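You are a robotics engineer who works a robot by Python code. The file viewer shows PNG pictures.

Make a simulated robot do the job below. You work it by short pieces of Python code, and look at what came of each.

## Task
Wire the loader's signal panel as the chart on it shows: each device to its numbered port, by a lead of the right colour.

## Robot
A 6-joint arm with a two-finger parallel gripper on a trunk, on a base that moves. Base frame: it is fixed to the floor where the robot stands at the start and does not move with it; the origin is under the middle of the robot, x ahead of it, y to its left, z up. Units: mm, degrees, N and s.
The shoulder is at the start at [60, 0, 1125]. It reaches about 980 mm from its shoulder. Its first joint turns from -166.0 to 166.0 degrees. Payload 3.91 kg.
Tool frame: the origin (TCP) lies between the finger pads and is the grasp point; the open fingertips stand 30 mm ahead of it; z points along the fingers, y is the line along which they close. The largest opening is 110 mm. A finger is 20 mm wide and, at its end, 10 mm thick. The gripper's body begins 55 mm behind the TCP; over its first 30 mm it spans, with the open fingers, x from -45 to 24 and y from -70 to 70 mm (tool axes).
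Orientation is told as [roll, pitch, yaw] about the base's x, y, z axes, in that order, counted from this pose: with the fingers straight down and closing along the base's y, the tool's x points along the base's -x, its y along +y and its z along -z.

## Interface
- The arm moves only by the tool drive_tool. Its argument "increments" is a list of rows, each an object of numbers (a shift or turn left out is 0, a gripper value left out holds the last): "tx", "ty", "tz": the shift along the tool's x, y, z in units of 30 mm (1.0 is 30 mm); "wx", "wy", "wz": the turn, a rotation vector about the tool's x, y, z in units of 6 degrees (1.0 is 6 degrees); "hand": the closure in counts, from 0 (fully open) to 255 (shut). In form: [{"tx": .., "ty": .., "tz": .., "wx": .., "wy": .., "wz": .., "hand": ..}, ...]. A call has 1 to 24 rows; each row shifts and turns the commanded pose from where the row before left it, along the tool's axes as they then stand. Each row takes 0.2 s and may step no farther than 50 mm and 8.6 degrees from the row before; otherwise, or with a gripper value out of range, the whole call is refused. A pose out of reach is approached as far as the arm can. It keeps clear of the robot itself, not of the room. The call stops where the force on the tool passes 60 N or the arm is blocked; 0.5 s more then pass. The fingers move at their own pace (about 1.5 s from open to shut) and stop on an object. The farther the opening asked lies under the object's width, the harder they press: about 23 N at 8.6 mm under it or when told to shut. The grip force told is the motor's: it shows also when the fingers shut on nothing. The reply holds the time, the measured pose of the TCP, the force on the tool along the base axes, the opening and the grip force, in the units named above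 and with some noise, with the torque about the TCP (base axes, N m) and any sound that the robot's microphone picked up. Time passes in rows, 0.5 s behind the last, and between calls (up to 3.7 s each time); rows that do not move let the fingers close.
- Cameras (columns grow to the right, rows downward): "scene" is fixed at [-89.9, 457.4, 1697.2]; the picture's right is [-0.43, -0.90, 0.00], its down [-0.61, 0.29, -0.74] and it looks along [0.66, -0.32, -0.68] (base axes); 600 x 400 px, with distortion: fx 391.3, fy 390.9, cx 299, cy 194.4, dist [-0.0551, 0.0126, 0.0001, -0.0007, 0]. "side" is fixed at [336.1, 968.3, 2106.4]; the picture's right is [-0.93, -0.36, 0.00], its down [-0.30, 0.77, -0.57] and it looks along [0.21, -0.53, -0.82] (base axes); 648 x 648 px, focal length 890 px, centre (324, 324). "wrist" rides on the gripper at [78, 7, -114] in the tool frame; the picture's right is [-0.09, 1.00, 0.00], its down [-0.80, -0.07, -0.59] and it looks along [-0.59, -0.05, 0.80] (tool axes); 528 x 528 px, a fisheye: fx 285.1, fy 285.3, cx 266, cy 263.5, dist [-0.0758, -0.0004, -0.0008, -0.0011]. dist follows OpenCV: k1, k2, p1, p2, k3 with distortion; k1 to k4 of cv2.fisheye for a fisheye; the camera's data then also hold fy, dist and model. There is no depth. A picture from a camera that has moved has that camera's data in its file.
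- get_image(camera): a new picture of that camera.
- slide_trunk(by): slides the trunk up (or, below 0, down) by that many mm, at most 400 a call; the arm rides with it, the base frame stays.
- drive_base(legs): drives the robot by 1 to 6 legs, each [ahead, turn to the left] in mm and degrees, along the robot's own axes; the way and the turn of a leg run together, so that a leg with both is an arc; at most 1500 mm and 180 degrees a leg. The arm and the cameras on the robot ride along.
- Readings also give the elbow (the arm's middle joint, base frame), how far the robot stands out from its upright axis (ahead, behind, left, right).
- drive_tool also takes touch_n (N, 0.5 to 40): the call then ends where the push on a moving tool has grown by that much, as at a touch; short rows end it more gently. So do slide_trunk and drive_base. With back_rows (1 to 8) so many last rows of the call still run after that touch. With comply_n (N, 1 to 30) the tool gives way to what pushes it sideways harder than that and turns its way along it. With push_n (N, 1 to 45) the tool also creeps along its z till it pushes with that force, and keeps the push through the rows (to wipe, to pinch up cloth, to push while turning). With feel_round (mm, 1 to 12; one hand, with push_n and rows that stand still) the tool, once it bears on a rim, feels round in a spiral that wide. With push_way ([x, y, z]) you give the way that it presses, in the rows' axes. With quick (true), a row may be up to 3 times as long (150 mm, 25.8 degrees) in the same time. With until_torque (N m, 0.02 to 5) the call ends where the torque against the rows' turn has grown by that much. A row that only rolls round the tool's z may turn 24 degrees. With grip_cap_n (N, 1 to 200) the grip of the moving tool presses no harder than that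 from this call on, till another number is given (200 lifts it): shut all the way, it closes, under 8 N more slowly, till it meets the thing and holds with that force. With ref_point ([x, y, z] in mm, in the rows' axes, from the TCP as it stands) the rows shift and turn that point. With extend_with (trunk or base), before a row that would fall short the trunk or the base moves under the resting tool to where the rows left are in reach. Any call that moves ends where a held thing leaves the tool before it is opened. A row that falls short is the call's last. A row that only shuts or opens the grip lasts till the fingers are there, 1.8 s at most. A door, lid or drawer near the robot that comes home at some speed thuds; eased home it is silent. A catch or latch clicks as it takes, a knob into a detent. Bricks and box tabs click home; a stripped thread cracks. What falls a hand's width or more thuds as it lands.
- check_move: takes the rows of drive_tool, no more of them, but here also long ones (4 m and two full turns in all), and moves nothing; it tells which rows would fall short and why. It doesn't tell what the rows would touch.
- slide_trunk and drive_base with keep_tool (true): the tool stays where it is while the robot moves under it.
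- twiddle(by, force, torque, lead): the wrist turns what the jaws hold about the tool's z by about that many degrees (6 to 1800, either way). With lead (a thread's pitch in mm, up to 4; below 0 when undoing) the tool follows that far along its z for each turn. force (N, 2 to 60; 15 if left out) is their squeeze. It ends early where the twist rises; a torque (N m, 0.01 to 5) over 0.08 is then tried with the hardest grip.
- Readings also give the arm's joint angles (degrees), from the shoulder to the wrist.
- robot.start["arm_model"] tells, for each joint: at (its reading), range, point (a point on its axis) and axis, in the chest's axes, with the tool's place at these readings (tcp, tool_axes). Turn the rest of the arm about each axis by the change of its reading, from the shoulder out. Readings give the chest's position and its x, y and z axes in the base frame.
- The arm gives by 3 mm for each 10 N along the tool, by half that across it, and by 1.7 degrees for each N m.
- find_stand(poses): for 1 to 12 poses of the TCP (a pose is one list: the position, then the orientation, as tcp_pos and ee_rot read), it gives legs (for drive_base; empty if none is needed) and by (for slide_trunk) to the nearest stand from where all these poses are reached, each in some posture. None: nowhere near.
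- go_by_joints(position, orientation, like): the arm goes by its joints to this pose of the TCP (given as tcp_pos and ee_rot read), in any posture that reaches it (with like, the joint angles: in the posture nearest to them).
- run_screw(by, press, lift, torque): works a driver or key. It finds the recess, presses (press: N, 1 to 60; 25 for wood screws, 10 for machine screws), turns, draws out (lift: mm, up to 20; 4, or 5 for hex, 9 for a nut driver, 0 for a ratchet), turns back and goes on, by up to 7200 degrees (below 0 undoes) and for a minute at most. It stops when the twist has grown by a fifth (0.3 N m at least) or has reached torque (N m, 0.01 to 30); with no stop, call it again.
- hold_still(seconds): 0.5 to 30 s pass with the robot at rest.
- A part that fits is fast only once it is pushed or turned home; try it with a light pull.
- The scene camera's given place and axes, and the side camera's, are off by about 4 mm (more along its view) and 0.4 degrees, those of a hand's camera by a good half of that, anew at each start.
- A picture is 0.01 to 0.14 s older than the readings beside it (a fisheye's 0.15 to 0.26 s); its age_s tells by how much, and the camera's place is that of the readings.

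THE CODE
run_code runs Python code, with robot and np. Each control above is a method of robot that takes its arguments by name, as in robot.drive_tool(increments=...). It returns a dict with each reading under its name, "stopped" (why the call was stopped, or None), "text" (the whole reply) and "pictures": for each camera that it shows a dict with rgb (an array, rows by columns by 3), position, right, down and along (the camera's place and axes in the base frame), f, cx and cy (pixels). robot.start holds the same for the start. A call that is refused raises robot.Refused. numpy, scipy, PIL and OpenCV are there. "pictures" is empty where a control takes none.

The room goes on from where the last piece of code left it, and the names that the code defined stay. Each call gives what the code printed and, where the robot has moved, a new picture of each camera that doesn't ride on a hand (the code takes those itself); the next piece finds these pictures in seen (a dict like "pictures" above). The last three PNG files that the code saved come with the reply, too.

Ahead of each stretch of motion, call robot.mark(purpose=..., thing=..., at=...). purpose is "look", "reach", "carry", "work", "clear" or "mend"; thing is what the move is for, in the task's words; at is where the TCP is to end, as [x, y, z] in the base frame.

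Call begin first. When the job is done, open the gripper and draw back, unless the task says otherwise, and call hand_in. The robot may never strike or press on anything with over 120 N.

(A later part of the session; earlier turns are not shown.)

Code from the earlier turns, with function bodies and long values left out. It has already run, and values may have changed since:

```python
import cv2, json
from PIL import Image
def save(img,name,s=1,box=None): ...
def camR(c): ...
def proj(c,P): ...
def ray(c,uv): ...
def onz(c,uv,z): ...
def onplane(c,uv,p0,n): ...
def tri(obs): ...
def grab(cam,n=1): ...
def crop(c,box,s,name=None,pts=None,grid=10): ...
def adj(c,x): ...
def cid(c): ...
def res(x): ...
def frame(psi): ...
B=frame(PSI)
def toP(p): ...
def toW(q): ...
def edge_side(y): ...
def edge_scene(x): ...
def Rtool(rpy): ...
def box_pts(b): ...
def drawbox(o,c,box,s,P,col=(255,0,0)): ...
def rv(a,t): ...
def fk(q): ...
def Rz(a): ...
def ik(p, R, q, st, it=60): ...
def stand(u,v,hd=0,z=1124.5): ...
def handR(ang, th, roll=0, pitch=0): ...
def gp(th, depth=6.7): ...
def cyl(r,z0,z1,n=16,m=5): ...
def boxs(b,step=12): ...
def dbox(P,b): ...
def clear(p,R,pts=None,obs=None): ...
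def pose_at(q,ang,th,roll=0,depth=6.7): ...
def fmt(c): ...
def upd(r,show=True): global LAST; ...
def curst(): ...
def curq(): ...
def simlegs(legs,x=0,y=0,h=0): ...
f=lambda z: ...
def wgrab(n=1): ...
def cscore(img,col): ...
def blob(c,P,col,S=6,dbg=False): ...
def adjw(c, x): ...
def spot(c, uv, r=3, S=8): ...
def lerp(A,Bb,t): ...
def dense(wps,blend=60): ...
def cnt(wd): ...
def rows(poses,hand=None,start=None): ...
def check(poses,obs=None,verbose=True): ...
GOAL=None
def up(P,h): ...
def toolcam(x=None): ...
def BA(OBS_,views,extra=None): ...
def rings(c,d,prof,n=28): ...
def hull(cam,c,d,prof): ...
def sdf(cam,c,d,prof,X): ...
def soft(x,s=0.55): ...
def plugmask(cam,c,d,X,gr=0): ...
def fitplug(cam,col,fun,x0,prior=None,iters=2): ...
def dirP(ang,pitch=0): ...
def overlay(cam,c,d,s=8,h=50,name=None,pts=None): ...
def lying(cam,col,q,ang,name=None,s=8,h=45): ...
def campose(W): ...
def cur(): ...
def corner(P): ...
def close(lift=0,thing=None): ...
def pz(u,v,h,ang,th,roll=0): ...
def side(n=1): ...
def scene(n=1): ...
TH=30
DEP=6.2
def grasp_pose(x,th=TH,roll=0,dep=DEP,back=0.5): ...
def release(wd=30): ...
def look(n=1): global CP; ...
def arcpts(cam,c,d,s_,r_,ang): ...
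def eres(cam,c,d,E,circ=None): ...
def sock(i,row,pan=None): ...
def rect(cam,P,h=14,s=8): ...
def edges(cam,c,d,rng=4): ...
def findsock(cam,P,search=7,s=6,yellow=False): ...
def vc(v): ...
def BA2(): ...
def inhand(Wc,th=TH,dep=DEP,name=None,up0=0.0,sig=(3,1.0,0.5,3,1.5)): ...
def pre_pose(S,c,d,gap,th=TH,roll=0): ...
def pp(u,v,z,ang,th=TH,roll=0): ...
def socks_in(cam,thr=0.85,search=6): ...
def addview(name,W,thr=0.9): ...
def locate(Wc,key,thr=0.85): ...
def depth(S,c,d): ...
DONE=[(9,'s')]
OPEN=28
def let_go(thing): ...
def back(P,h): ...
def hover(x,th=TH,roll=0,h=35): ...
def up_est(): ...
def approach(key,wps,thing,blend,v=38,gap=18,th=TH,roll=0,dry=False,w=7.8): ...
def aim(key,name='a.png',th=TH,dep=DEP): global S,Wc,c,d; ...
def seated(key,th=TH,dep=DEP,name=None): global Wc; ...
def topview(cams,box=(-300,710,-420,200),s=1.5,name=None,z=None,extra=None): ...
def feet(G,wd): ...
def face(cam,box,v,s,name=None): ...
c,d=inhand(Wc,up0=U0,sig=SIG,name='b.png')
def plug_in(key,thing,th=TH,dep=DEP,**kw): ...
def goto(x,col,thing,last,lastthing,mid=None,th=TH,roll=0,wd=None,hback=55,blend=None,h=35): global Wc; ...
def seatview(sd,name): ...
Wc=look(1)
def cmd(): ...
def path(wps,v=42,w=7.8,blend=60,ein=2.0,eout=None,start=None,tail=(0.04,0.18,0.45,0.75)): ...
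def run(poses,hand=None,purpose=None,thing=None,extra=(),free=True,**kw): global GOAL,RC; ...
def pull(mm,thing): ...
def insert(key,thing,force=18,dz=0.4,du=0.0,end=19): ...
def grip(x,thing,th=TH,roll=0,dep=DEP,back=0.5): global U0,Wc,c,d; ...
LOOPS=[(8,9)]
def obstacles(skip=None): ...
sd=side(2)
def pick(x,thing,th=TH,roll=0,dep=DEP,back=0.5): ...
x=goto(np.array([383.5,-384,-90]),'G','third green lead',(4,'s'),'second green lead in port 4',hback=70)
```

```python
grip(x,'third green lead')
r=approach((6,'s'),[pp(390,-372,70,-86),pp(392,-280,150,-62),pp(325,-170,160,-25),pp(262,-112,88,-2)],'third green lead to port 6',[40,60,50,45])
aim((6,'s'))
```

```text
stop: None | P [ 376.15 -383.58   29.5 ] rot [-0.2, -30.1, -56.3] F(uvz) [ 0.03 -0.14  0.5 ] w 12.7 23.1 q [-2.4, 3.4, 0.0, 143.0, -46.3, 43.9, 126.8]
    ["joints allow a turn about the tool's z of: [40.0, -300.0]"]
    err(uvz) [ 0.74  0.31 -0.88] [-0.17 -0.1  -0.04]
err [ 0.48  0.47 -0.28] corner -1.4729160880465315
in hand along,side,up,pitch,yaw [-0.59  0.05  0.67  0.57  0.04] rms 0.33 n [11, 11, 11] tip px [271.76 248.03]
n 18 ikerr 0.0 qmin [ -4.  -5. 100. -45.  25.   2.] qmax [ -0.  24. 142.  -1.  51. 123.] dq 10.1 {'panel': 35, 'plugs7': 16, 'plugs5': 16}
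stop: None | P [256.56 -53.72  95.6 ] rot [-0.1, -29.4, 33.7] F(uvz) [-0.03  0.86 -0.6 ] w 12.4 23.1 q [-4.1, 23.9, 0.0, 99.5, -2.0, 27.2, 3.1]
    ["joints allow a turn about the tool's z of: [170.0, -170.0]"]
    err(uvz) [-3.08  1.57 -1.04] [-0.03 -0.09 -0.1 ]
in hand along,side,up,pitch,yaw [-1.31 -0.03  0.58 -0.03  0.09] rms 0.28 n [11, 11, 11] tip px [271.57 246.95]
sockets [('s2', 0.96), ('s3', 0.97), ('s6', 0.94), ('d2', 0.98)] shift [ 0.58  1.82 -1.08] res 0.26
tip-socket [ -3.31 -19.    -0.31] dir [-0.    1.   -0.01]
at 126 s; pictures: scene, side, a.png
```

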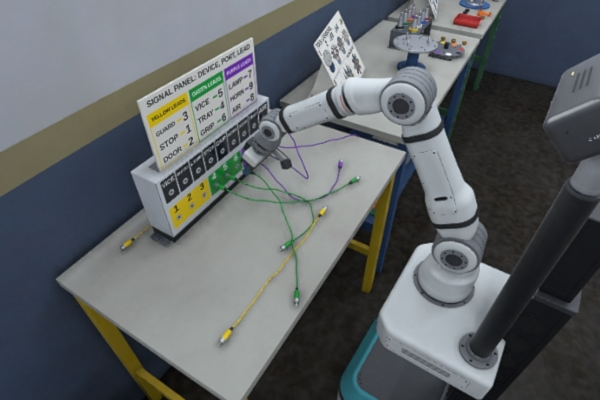

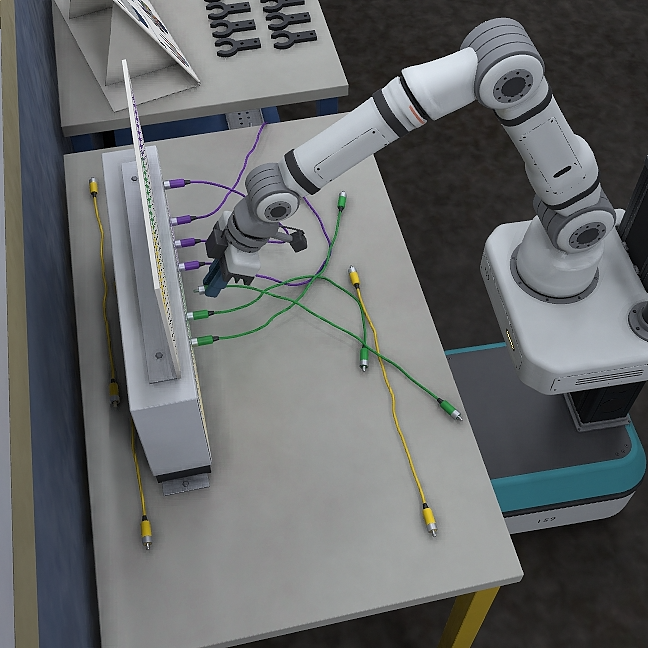

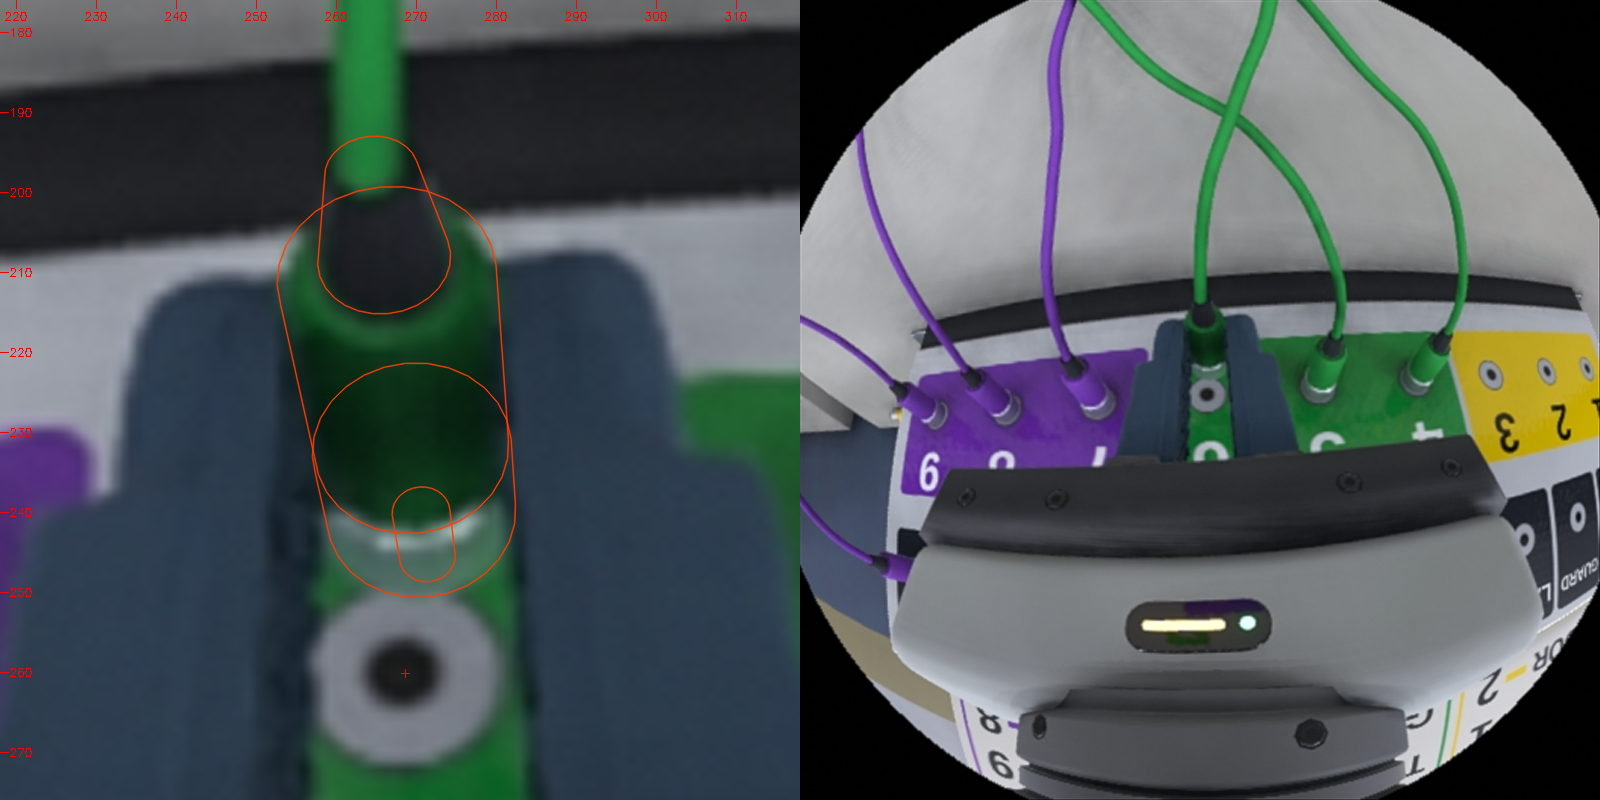

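```python
plug_in((6,'s'),'third green lead into port 6',dz=0.5)
sd=side(2); topview(sd,name='a.png');
```

```text
stop: stopped in row 15: the force on the tool changed by as much as was asked; the commanded pose now lies on the row's line, as far along as the tool got | P [259.94 -27.87  98.8 ] rot [-0.1, -28.5, 34.0] F(uvz) [-2.99 -5.58  1.1 ] w 12.3 22.8 q [-3.6, 27.5, 0.0, 93.2, -0.6, 30.8, 1.1]
    ["joints allow a turn about the tool's z of: [170.0, -170.0]", 'heard: snap', "stopped in row 15: the force on the tool changed by as much as was asked; the commanded pose now lies on the row's line, as far along as the tool got"]
    err(uvz) [  0.02 -12.14   2.34] [-0.92 -0.07  0.23]
in hand along,side,up,pitch,yaw [-1.03  0.06  0.46 -1.42  0.07] rms 0.37 n [11, 11, 11] tip px [271.65 245.9 ]
sockets [('s2', 0.95), ('s3', 0.97), ('d3', 0.98)] shift [-0.45 -0.15  0.21] res 0.08
TARGET SOCKET NOT SEEN
seat [-0.13  8.72 -0.01]
stop: None | P [260.66 -27.14  97.8 ] rot [0.1, -30.0, 34.1] F(uvz) [-4.28  7.65 -1.2 ] w 12.3 22.8 q [-3.5, 26.8, 0.0, 94.7, -0.2, 28.6, 0.7]
    ["joints allow a turn about the tool's z of: [170.0, -170.0]"]
    err(uvz) [ 1.46  5.42 -0.99] [0.58 0.12 0.43]
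in hand along,side,up,pitch,yaw [-1.06  0.    0.46 -1.41  0.1 ] rms 0.39 n [11, 11, 11] tip px [271.59 245.89]
sockets [('s2', 0.95), ('s3', 0.97), ('d3', 0.98)] shift [ 0.43  0.51 -0.04] res 0.19
TARGET SOCKET NOT SEEN
seat [-0.15  8.63  0.18]
at 131 s; pictures: scene, side, b.png, a.png
```

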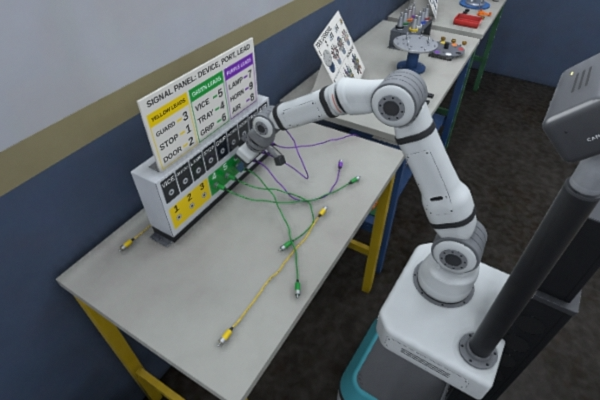

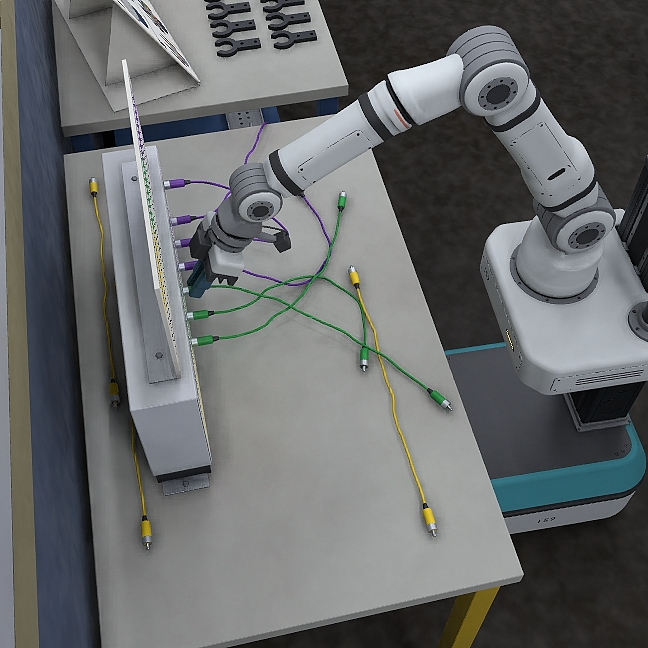

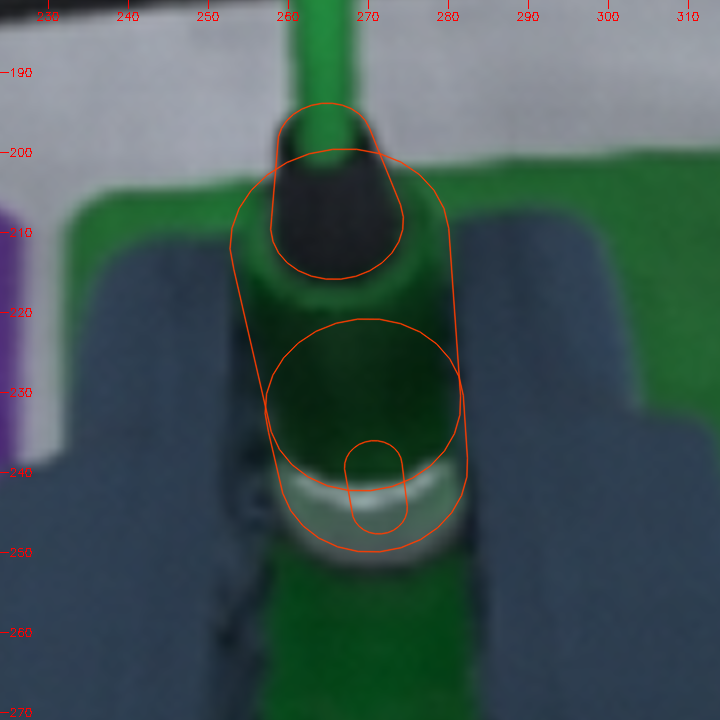

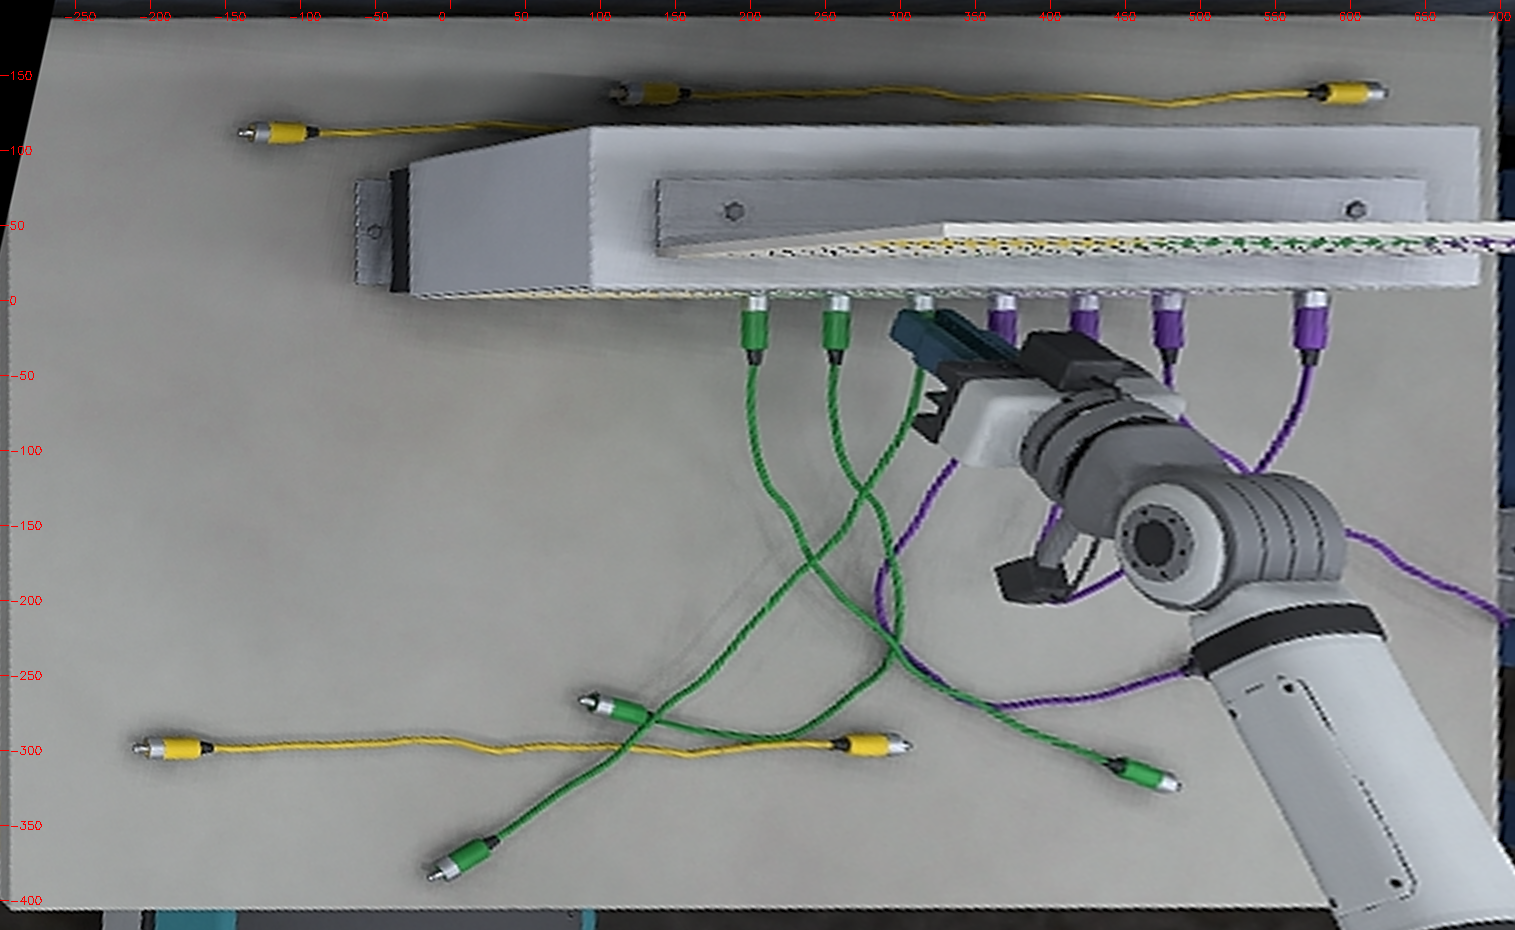

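```python
def plug_in(key,thing,th=TH,dep=DEP,**kw):
    r=insert(key,thing,**kw); dp=seated(key,th,dep)
    ok='snap' in r['text']
    if ok:
        f=(np.array(r['ft_force'])@B)[1]; mm=float(np.clip(0.6+(3.0-f)/2.7,2,8))
        r=pull(mm,thing); dp=seated(key,th,dep,'b.png'); DONE.append(key)
    else: print('NO SNAP'); seated(key,th,dep,'b.png')
    return ok
x=lying(sd,'G',[10,-372],120)+np.array([1,0.7,0])
x=goto(x,'G','third green lead, other plug',(6,'s'),'third green lead in port 6',hback=75)
```

```text
plug [  10.84 -369.22  121.62] rms 0.117 grow -0.17
stop: None | P [261.55 -29.06 100.  ] rot [0.2, -30.0, 34.1] F(uvz) [-0.06  0.64  0.3 ] w 27.7 0.0 q [-3.5, 26.8, 0.0, 94.6, -0.1, 28.7, 0.5]
    ['mean force: [0.51, 0.67, -0.55]', "joints allow a turn about the tool's z of: [170.0, -170.0]"]
n 21 ikerr 0.0 qmin [ -26.    6.   95.   -1.   31. -122.] qmax [ -4.  25. 124.  38.  59.   1.] dq 12.2 {'panel': 17, 'plugs7': 18, 'plugs5': 23}
stop: None | P [  21.14 -366.13   62.3 ] rot [-0.1, -29.9, 155.4] F(uvz) [-0.05 -0.44 -0.1 ] w 27.7 0.0 q [-26.4, 11.9, 0.0, 124.4, 37.5, 54.5, -122.9]
    ["joints allow a turn about the tool's z of: [290.0, -50.0]"]
    err(uvz) [ 0.43 -3.07 -2.48] [ 0.13 -0.04  0.12]
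plug [  14.41 -368.16  121.13] rms 0.143 grow -0.93
at 136 s; pictures: scene, side, a.png
```

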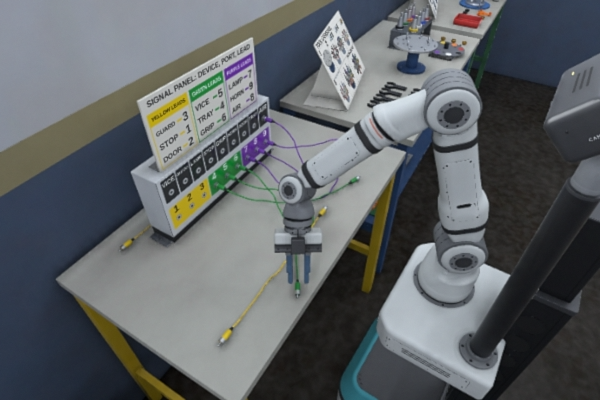

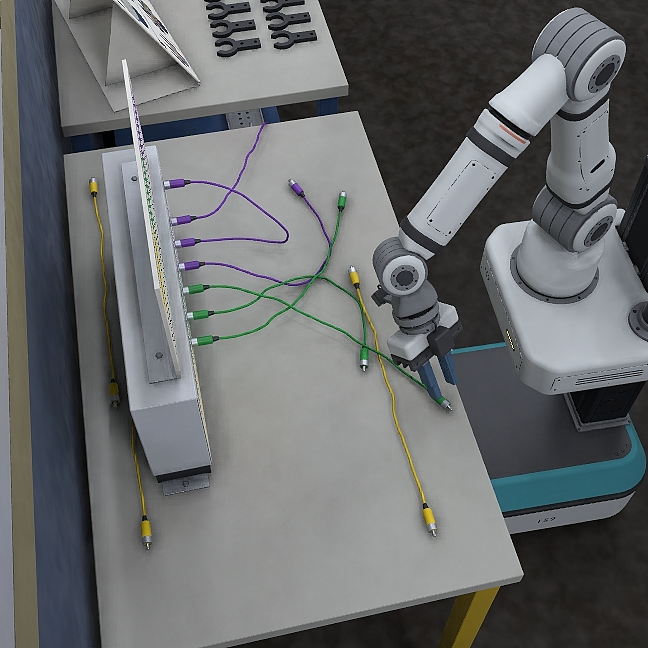

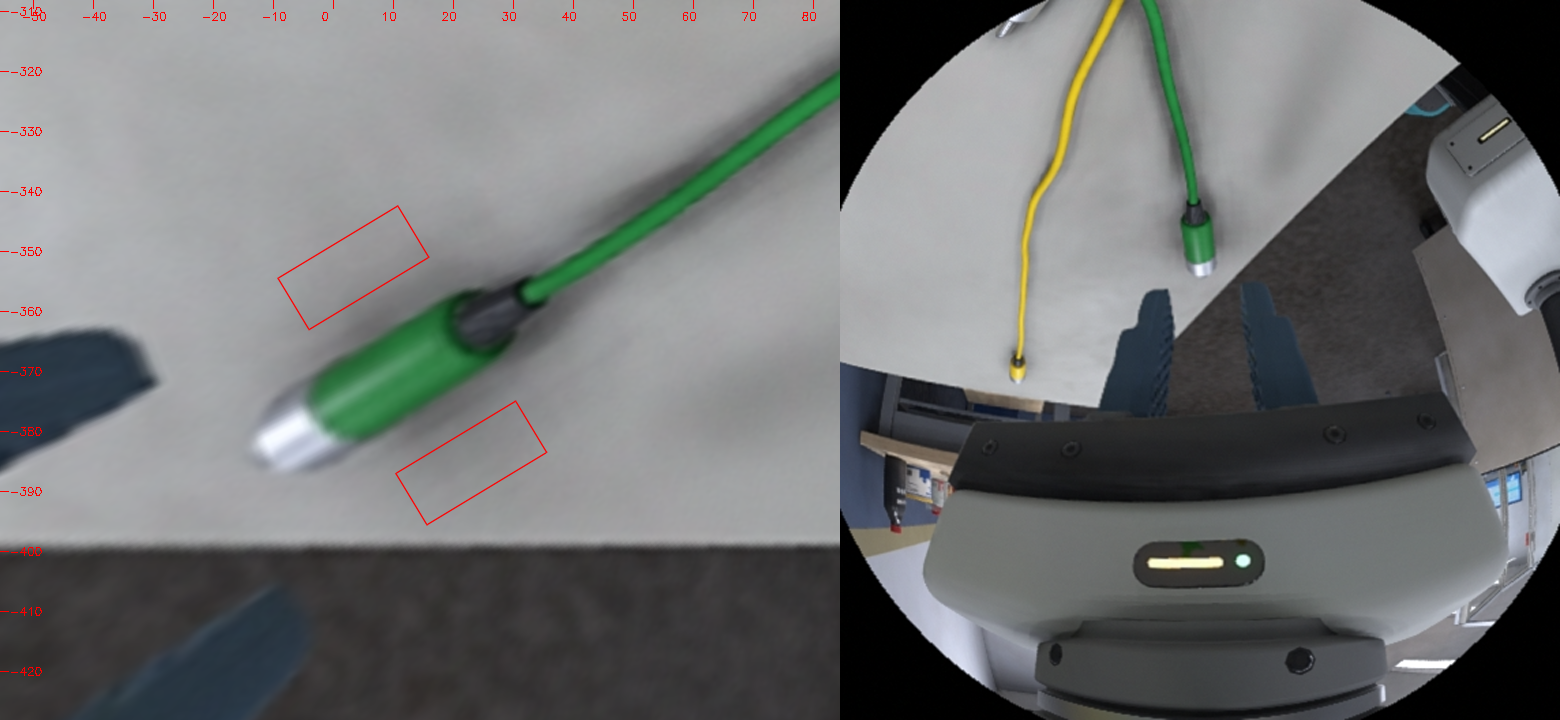

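```python
x=np.array([13.3,-368.7,121.3])
grip(x,'third green lead, other plug')
r=approach((5,'d'),[pp(20,-360,75,116),pp(90,-290,185,65),pp(205,-125,172,3)],'third green lead to GRIP',[45,80,55])
aim((5,'d'))
```

```text
stop: None | P [  23.36 -363.16   31.4 ] rot [-0.1, -30.0, 154.7] F(uvz) [-0.47  0.19 -0.2 ] w 12.6 23.4 q [-26.0, 15.4, 0.0, 125.7, 39.8, 50.7, -126.6]
    ["joints allow a turn about the tool's z of: [300.0, -40.0]"]
    err(uvz) [1.15 0.13 1.02] [ 0.07  0.04 -0.27]
err [0.66 0.39 2.16] corner 0.96471301272868
in hand along,side,up,pitch,yaw [ 0.23 -0.07 -0.68  0.23 -0.18] rms 0.29 n [11, 11, 11] tip px [271.34 246.5 ]
n 21 ikerr 0.0 qmin [ -26.   -4.   91.   -5.   36. -124.] qmax [-10.  19. 125.  39.  56.  10.] dq 11.3 {'panel': 36}
stop: None | P [208.94 -55.09 186.7 ] rot [0.1, -29.5, 33.8] F(uvz) [-0.39 -0.58 -0.2 ] w 12.6 22.5 q [-9.5, 19.4, 0.0, 91.5, -5.0, 39.9, 9.7]
    ["joints allow a turn about the tool's z of: [160.0, -180.0]"]
    err(uvz) [ 1.49  1.32 -3.36] [-0.27  0.09 -0.12]
in hand along,side,up,pitch,yaw [-1.18  0.16 -0.79  0.3  -0.26] rms 0.31 n [11, 11, 11] tip px [271.49 245.39]
sockets [('s1', 0.94), ('s2', 0.95), ('s3', 0.96), ('d1', 0.98), ('d2', 0.98), ('d3', 0.98), ('d4', 0.99), ('d5', 0.96), ('d6', 0.98), ('d7', 0.98), ('d8', 0.98)] shift [ 1.15  1.95 -0.93] res 0.41
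tip-socket [ -0.9  -20.03  -2.42] dir [-0.  1. -0.]
at 143 s; pictures: scene, side, a.png
```

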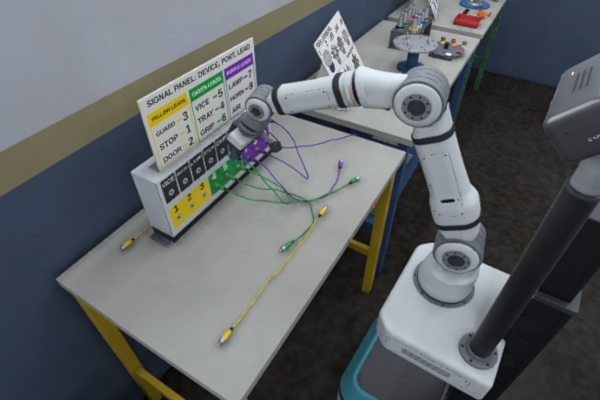

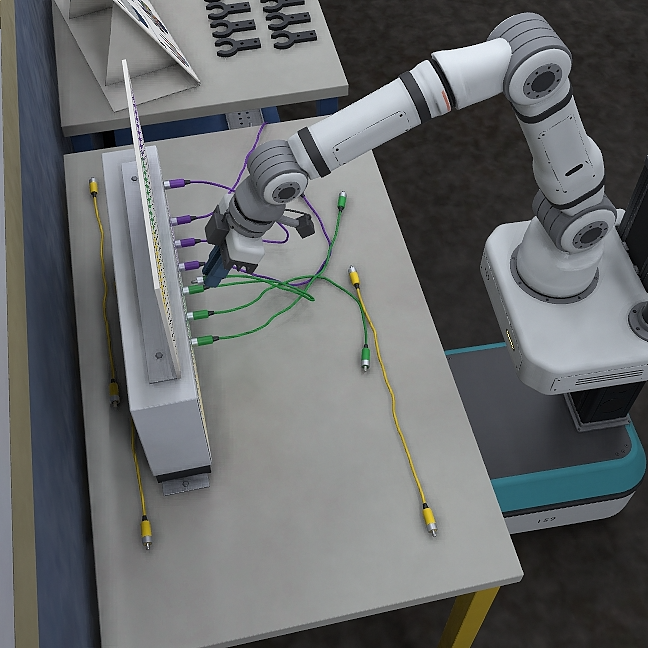

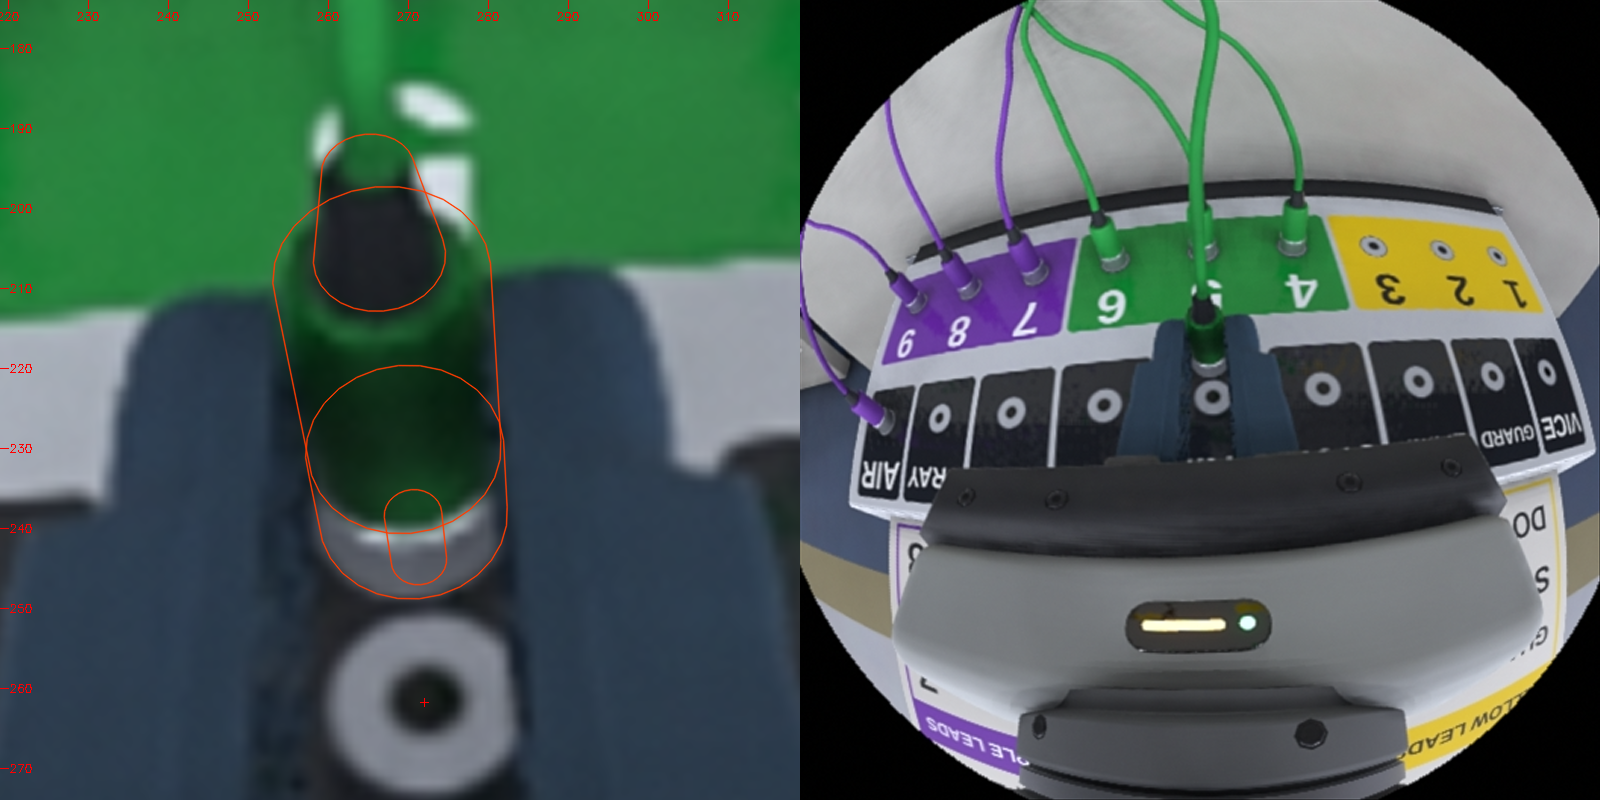

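```python
sd=side(3); p,R=cur(); q=toP(p+R@c); print(q)
o=topview(sd,(130,290,-70,15),9,None,z=q[2])
for s_ in (12,22,31.5):
    v_=q[1]+s_; Y=int((15-v_)*9); cv2.line(o,(int((q[0]-130+10)*9),Y),(int((q[0]-130+16)*9),Y),(255,0,0),1); cv2.line(o,(int((q[0]-130-16)*9),Y),(int((q[0]-130-10)*9),Y),(255,0,0),1)
Image.fromarray(o).save('a.png')
```

```text
[207.56 -45.94 161.49]
at 143 s; pictures: a.png
```

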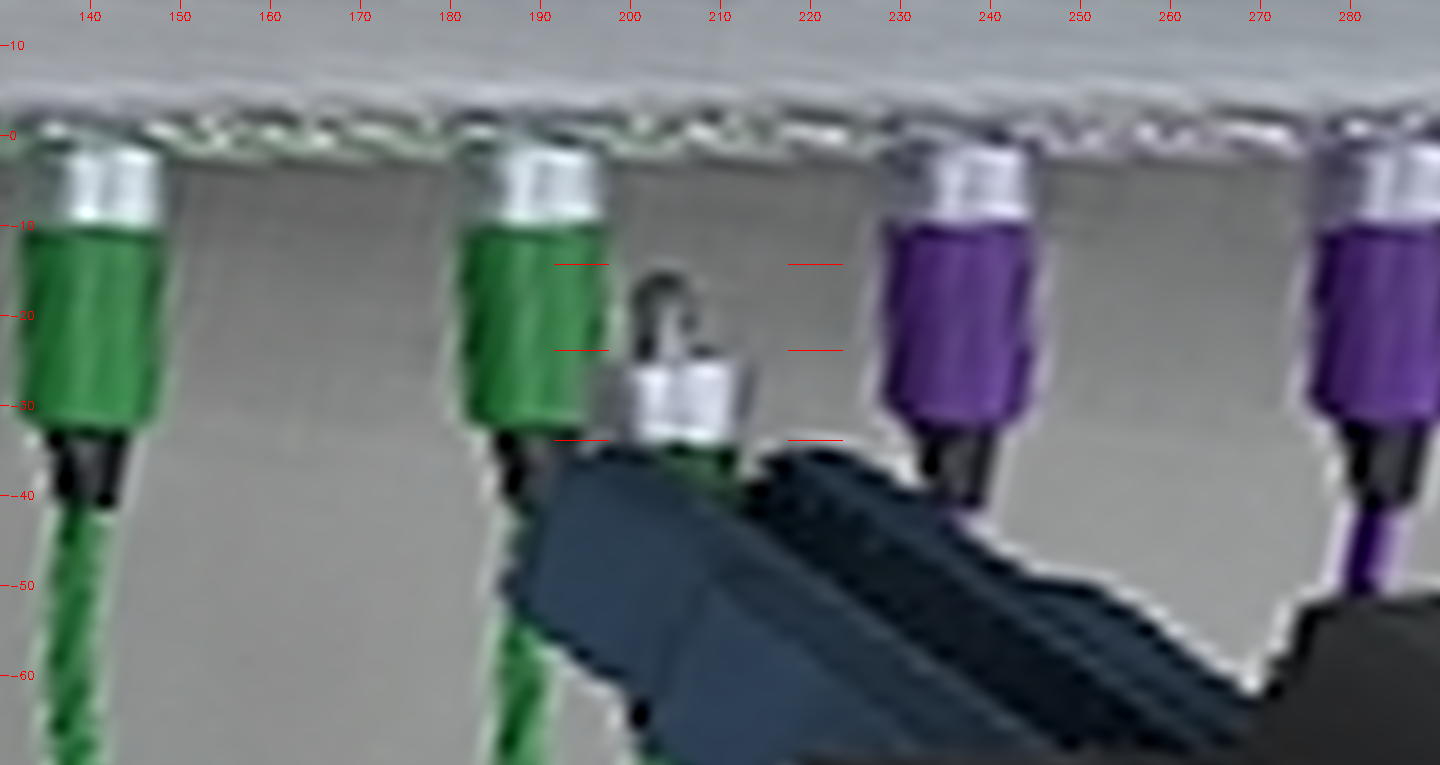

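```python
ok=plug_in((5,'d'),'third green lead into GRIP',dz=0.6,end=17.2)
if ok: LOOPS.append((6,5))
sd=side(2); topview(sd,name='a.png');
```

```text
stop: stopped in row 13: the force on the tool changed by as much as was asked; the commanded pose now lies on the row's line, as far along as the tool got | P [208.58 -28.9  192.4 ] rot [-0.2, -28.9, 34.1] F(uvz) [ 0.4  -7.35  0.3 ] w 12.6 22.9 q [-9.1, 23.3, 0.0, 84.7, -4.5, 43.3, 8.6]
    ["joints allow a turn about the tool's z of: [160.0, -180.0]", 'heard: snap', "stopped in row 13: the force on the tool changed by as much as was asked; the commanded pose now lies on the row's line, as far along as the tool got"]
    err(uvz) [ -0.07 -11.09   2.24] [-0.79 -0.21  0.07]
in hand along,side,up,pitch,yaw [-0.82  0.1  -0.95 -0.22 -0.06] rms 0.4 n [11, 11, 11] tip px [271.57 245.02]
sockets [('s1', 0.93), ('s2', 0.95), ('s3', 0.96), ('d1', 0.97), ('d2', 0.98), ('d3', 0.99), ('d4', 0.99), ('d6', 0.99), ('d7', 0.99), ('d8', 0.98)] shift [0.8  0.28 0.1 ] res 0.22
TARGET SOCKET NOT SEEN
seat [-0.41  7.62  0.7 ]
stop: None | P [208.25 -29.76 191.8 ] rot [0.4, -29.9, 33.7] F(uvz) [ 0.33  4.11 -2.  ] w 12.6 23.6 q [-9.0, 22.7, 0.0, 86.0, -4.1, 41.6, 8.5]
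    ["joints allow a turn about the tool's z of: [160.0, -180.0]"]
    err(uvz) [ 0.21  3.72 -0.18] [ 0.21  0.32 -0.04]
in hand along,side,up,pitch,yaw [-1.    0.11 -0.9   0.03 -0.09] rms 0.27 n [11, 11, 11] tip px [271.54 245.15]
sockets [('s1', 0.93), ('s2', 0.95), ('s3', 0.96), ('d1', 0.97), ('d2', 0.98), ('d3', 0.99), ('d4', 0.99), ('d6', 0.99), ('d7', 0.99), ('d8', 0.98)] shift [0.64 0.21 0.11] res 0.31
TARGET SOCKET NOT SEEN
seat [-0.38  7.3   0.93]
at 147 s; pictures: scene, side, b.png, a.png
```

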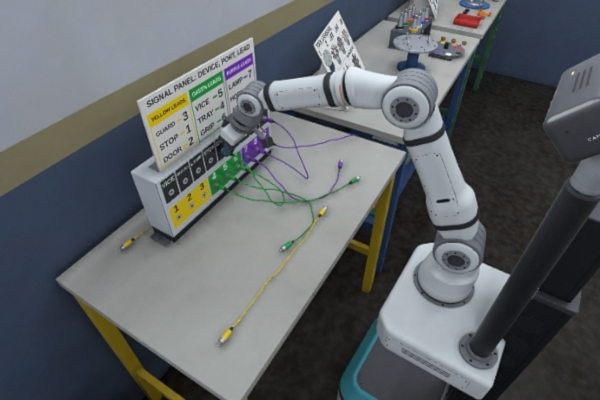

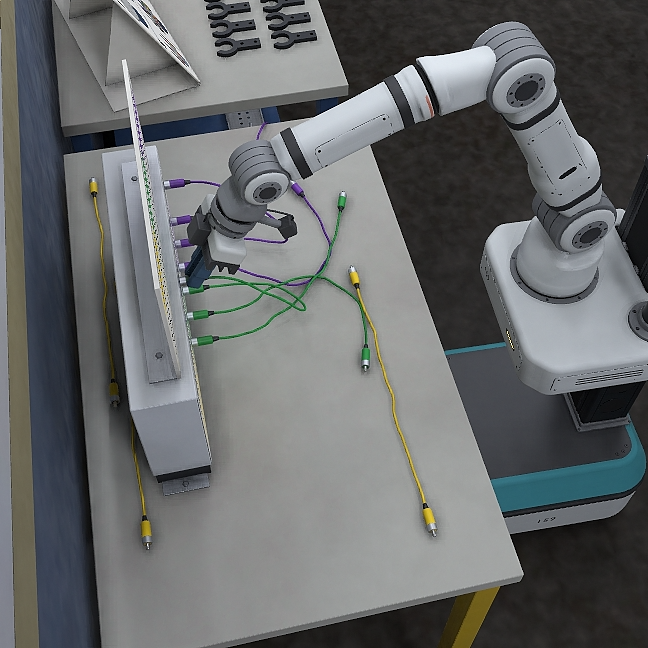

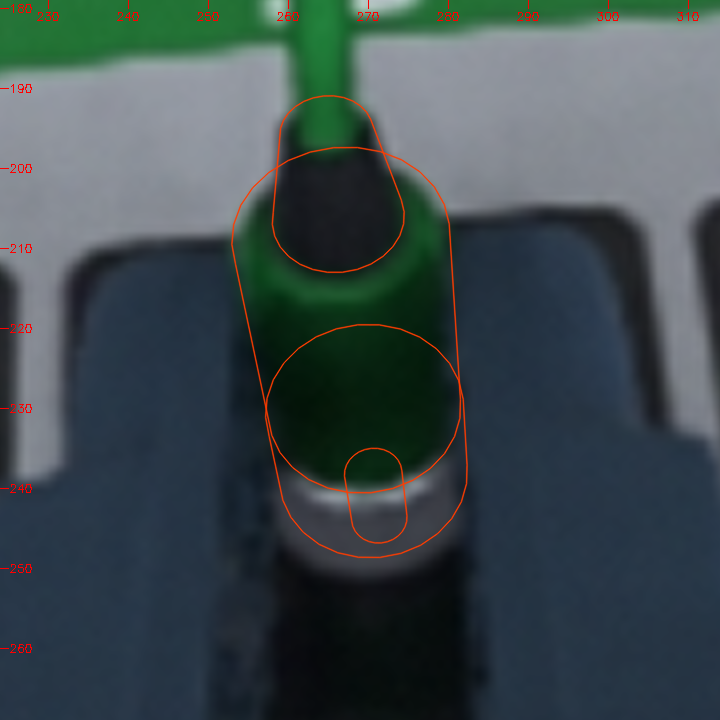

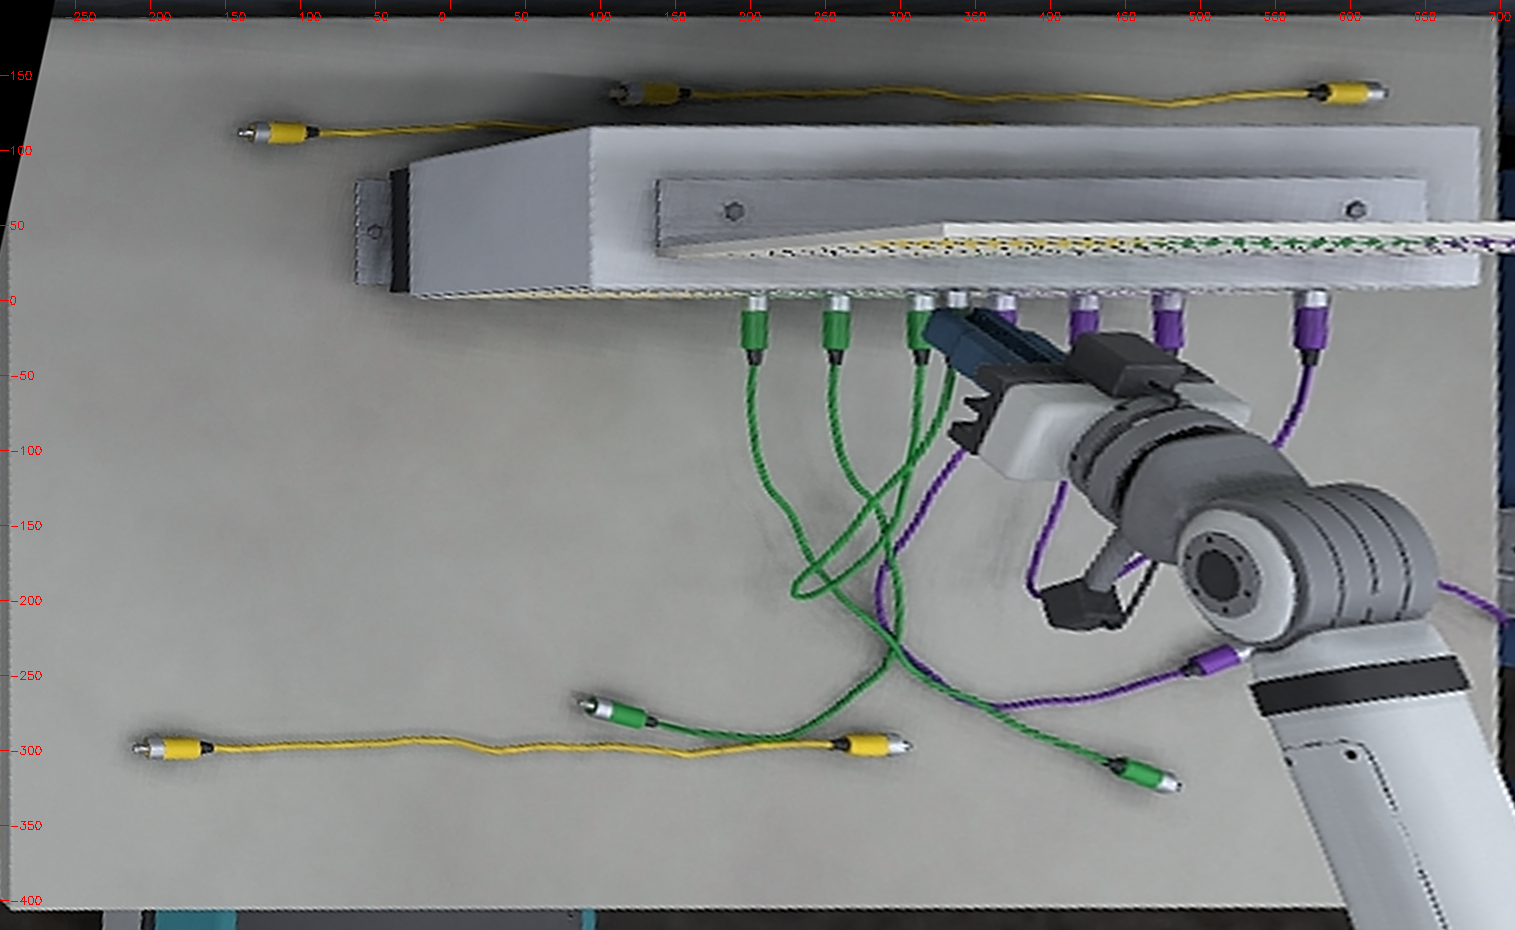

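```python
def goto(x,col,thing,last,lastthing,mid=None,th=TH,roll=0,wd=None,hback=55,blend=None,h=35):
    global Wc
    H=hover(x,th,roll,h); let_go(lastthing)
    wps=[back(cur(),hback)]+list(mid or [])+[up(H,50),H]
    ps=path(wps,blend=blend or [35]+[80]*len(mid or [])+[60],tail=(0.01,0.08,0.25,0.5,0.8)); em,wo=check(ps,obstacles(last)); assert em<1 and min(wo.values())>4
    r=run(ps,hand={4:cnt(wd)} if wd else None,purpose='reach',thing=thing)
    Wc=look(); x=lying(Wc,col,x,x[2])
    a=topview(Wc,(x[0]-70,x[0]+70,x[1]-60,x[1]+60),6,None,z=5,extra=feet(grasp_pose(x,th,roll),wd or OPEN)); b=cv2.resize(Wc['rgb'],(a.shape[0],)*2,interpolation=cv2.INTER_CUBIC)
    Image.fromarray(np.hstack([a,b])).save('a.png')
    return x
def approach(key,wps,thing,blend,v=38,gap=18,th=TH,roll=0,dry=False,w=7.8):
    PRE=pre_pose(sock(*key),c,d,gap,th,roll)
    ps=path(list(wps)+[PRE],v=v,w=w,blend=blend,tail=(0.01,0.08,0.25,0.5,0.8)); em,worst=check(ps,obstacles())
    if dry: return ps
    assert em<1 and min(worst.values())>4
    return run(ps,purpose='carry',thing=thing)
x=lying(sd,'G',[460,-315],-112)+np.array([1,0.7,0])
x=goto(x,'G','second green lead, other plug',(5,'d'),'third green lead in GRIP',hback=60,mid=[pp(340,-220,175,-50)])
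```

```text
plug [ 454.03 -313.63 -109.75] rms 0.136 grow -0.18
stop: None | P [208.41 -29.51 191.5 ] rot [0.4, -29.7, 33.9] F(uvz) [-0.61 -0.19  0.5 ] w 28.5 0.1 q [-8.9, 22.8, 0.0, 85.8, -3.9, 41.7, 8.2]
    ['mean force: [0.18, 0.53, -0.31]', "joints allow a turn about the tool's z of: [160.0, -180.0]"]
n 20 ikerr 0.0 qmin [ -9.   1.  86. -37.  43.   8.] qmax [  8.  21. 122.  -4.  60. 123.] dq 10.4 {'panel': 17, 'loopB9': 35}
stop: None | P [ 446.53 -311.49   65.1 ] rot [-0.1, -29.8, -76.0] F(uvz) [-0.    0.72  0.  ] w 28.5 0.0 q [8.5, 12.7, 0.0, 122.7, -36.4, 55.7, 122.5]
    ["joints allow a turn about the tool's z of: [50.0, -290.0]"]
    err(uvz) [ 1.3  -2.08  0.32] [-0.01  0.22  0.08]
plug [ 455.11 -311.17 -109.51] rms 0.099 grow -0.89
at 152 s; pictures: scene, side, a.png
```

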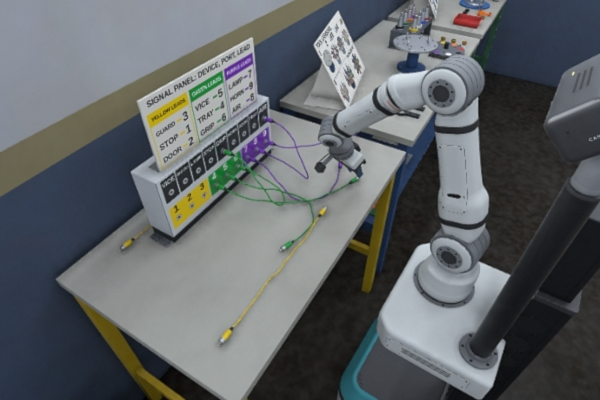

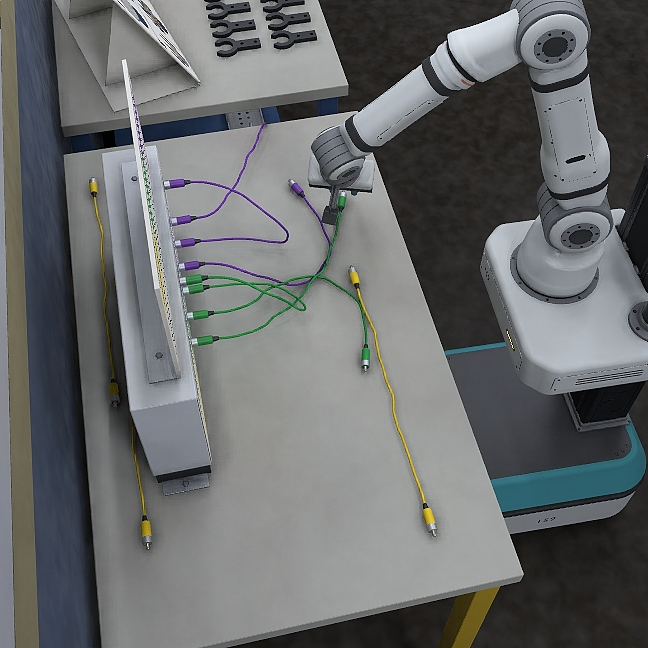

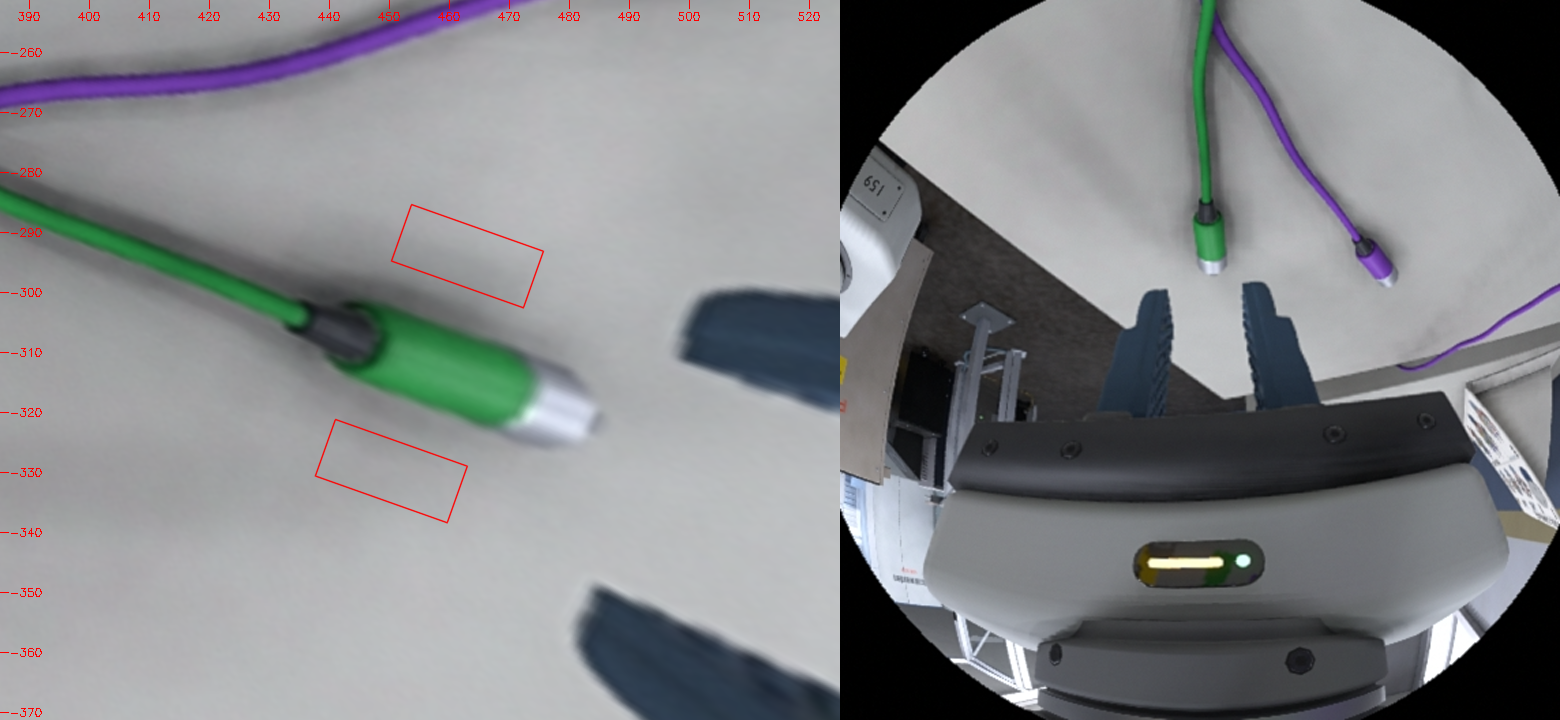

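```python
def pick(x,thing,th=TH,roll=0,dep=DEP,back=0.5,bias=0.2):
    ez=float(np.clip((cur()[0]-GOAL[0])[2],-2,2))
    G=grasp_pose(x,th,roll,dep,back); ps=path([up(G,bias+0.55*ez)],v=17,tail=(0.25,0.65))
    r=run(ps,purpose='reach',thing=thing,extra=[dict(hand=255)])
    Wc=look(2); print('err',(cur()[0]-G[0])@B,'corner',corner(cur()))
    return Wc
grip(x,'second green lead, other plug')
r=approach((8,'d'),[pp(447,-302,75,-104),pp(400,-240,190,-55),pp(365,-125,176,-3)],'second green lead to TRAY',[45,70,55])
aim((8,'d'))
```

```text
stop: None | P [ 442.5  -307.97   31.3 ] rot [0.0, -29.9, -75.9] F(uvz) [-0.22 -0.33  0.9 ] w 12.8 22.7 q [7.9, 16.4, 0.0, 124.1, -38.9, 51.8, 126.9]
    ["joints allow a turn about the tool's z of: [40.0, -300.0]"]
    err(uvz) [-2.79 -0.28  1.56] [ 0.03  0.09 -0.  ]
err [-3.04 -0.48  1.3 ] corner 0.08623407308630249
in hand along,side,up,pitch,yaw [ 2.06  0.23 -0.17 -0.35 -0.04] rms 0.3 n [11, 11, 11] tip px [272.11 247.98]
n 20 ikerr 0.0 qmin [  3.  -1.  91. -38.  37. -15.] qmax [  8.  19. 123.   8.  57. 125.] dq 12.9 {'panel': 37, 'plugd9': 16, 'loopA9': 10, 'loopB9': 28}
stop: None | P [364.74 -57.18 186.6 ] rot [0.1, -30.3, 34.1] F(uvz) [-0.86  0.33 -0.1 ] w 12.8 23.4 q [7.7, 19.6, 0.0, 91.2, 8.3, 39.7, -15.6]
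    ["joints allow a turn about the tool's z of: [180.0, -150.0]"]
    err(uvz) [ 0.65  0.84 -2.83] [-0.05  0.09  0.32]
in hand along,side,up,pitch,yaw [ 1.18  0.06 -0.32 -0.92 -0.14] rms 0.28 n [11, 11, 11] tip px [271.65 246.76]
sockets [('s3', 0.92), ('d3', 0.97), ('d4', 0.97), ('d6', 0.98), ('d7', 0.99), ('d8', 0.93)] shift [0.8  0.26 0.33] res 0.12
tip-socket [ -0.39 -17.9   -2.78] dir [-0.01  1.   -0.01]
at 158 s; pictures: scene, side, a.png
```

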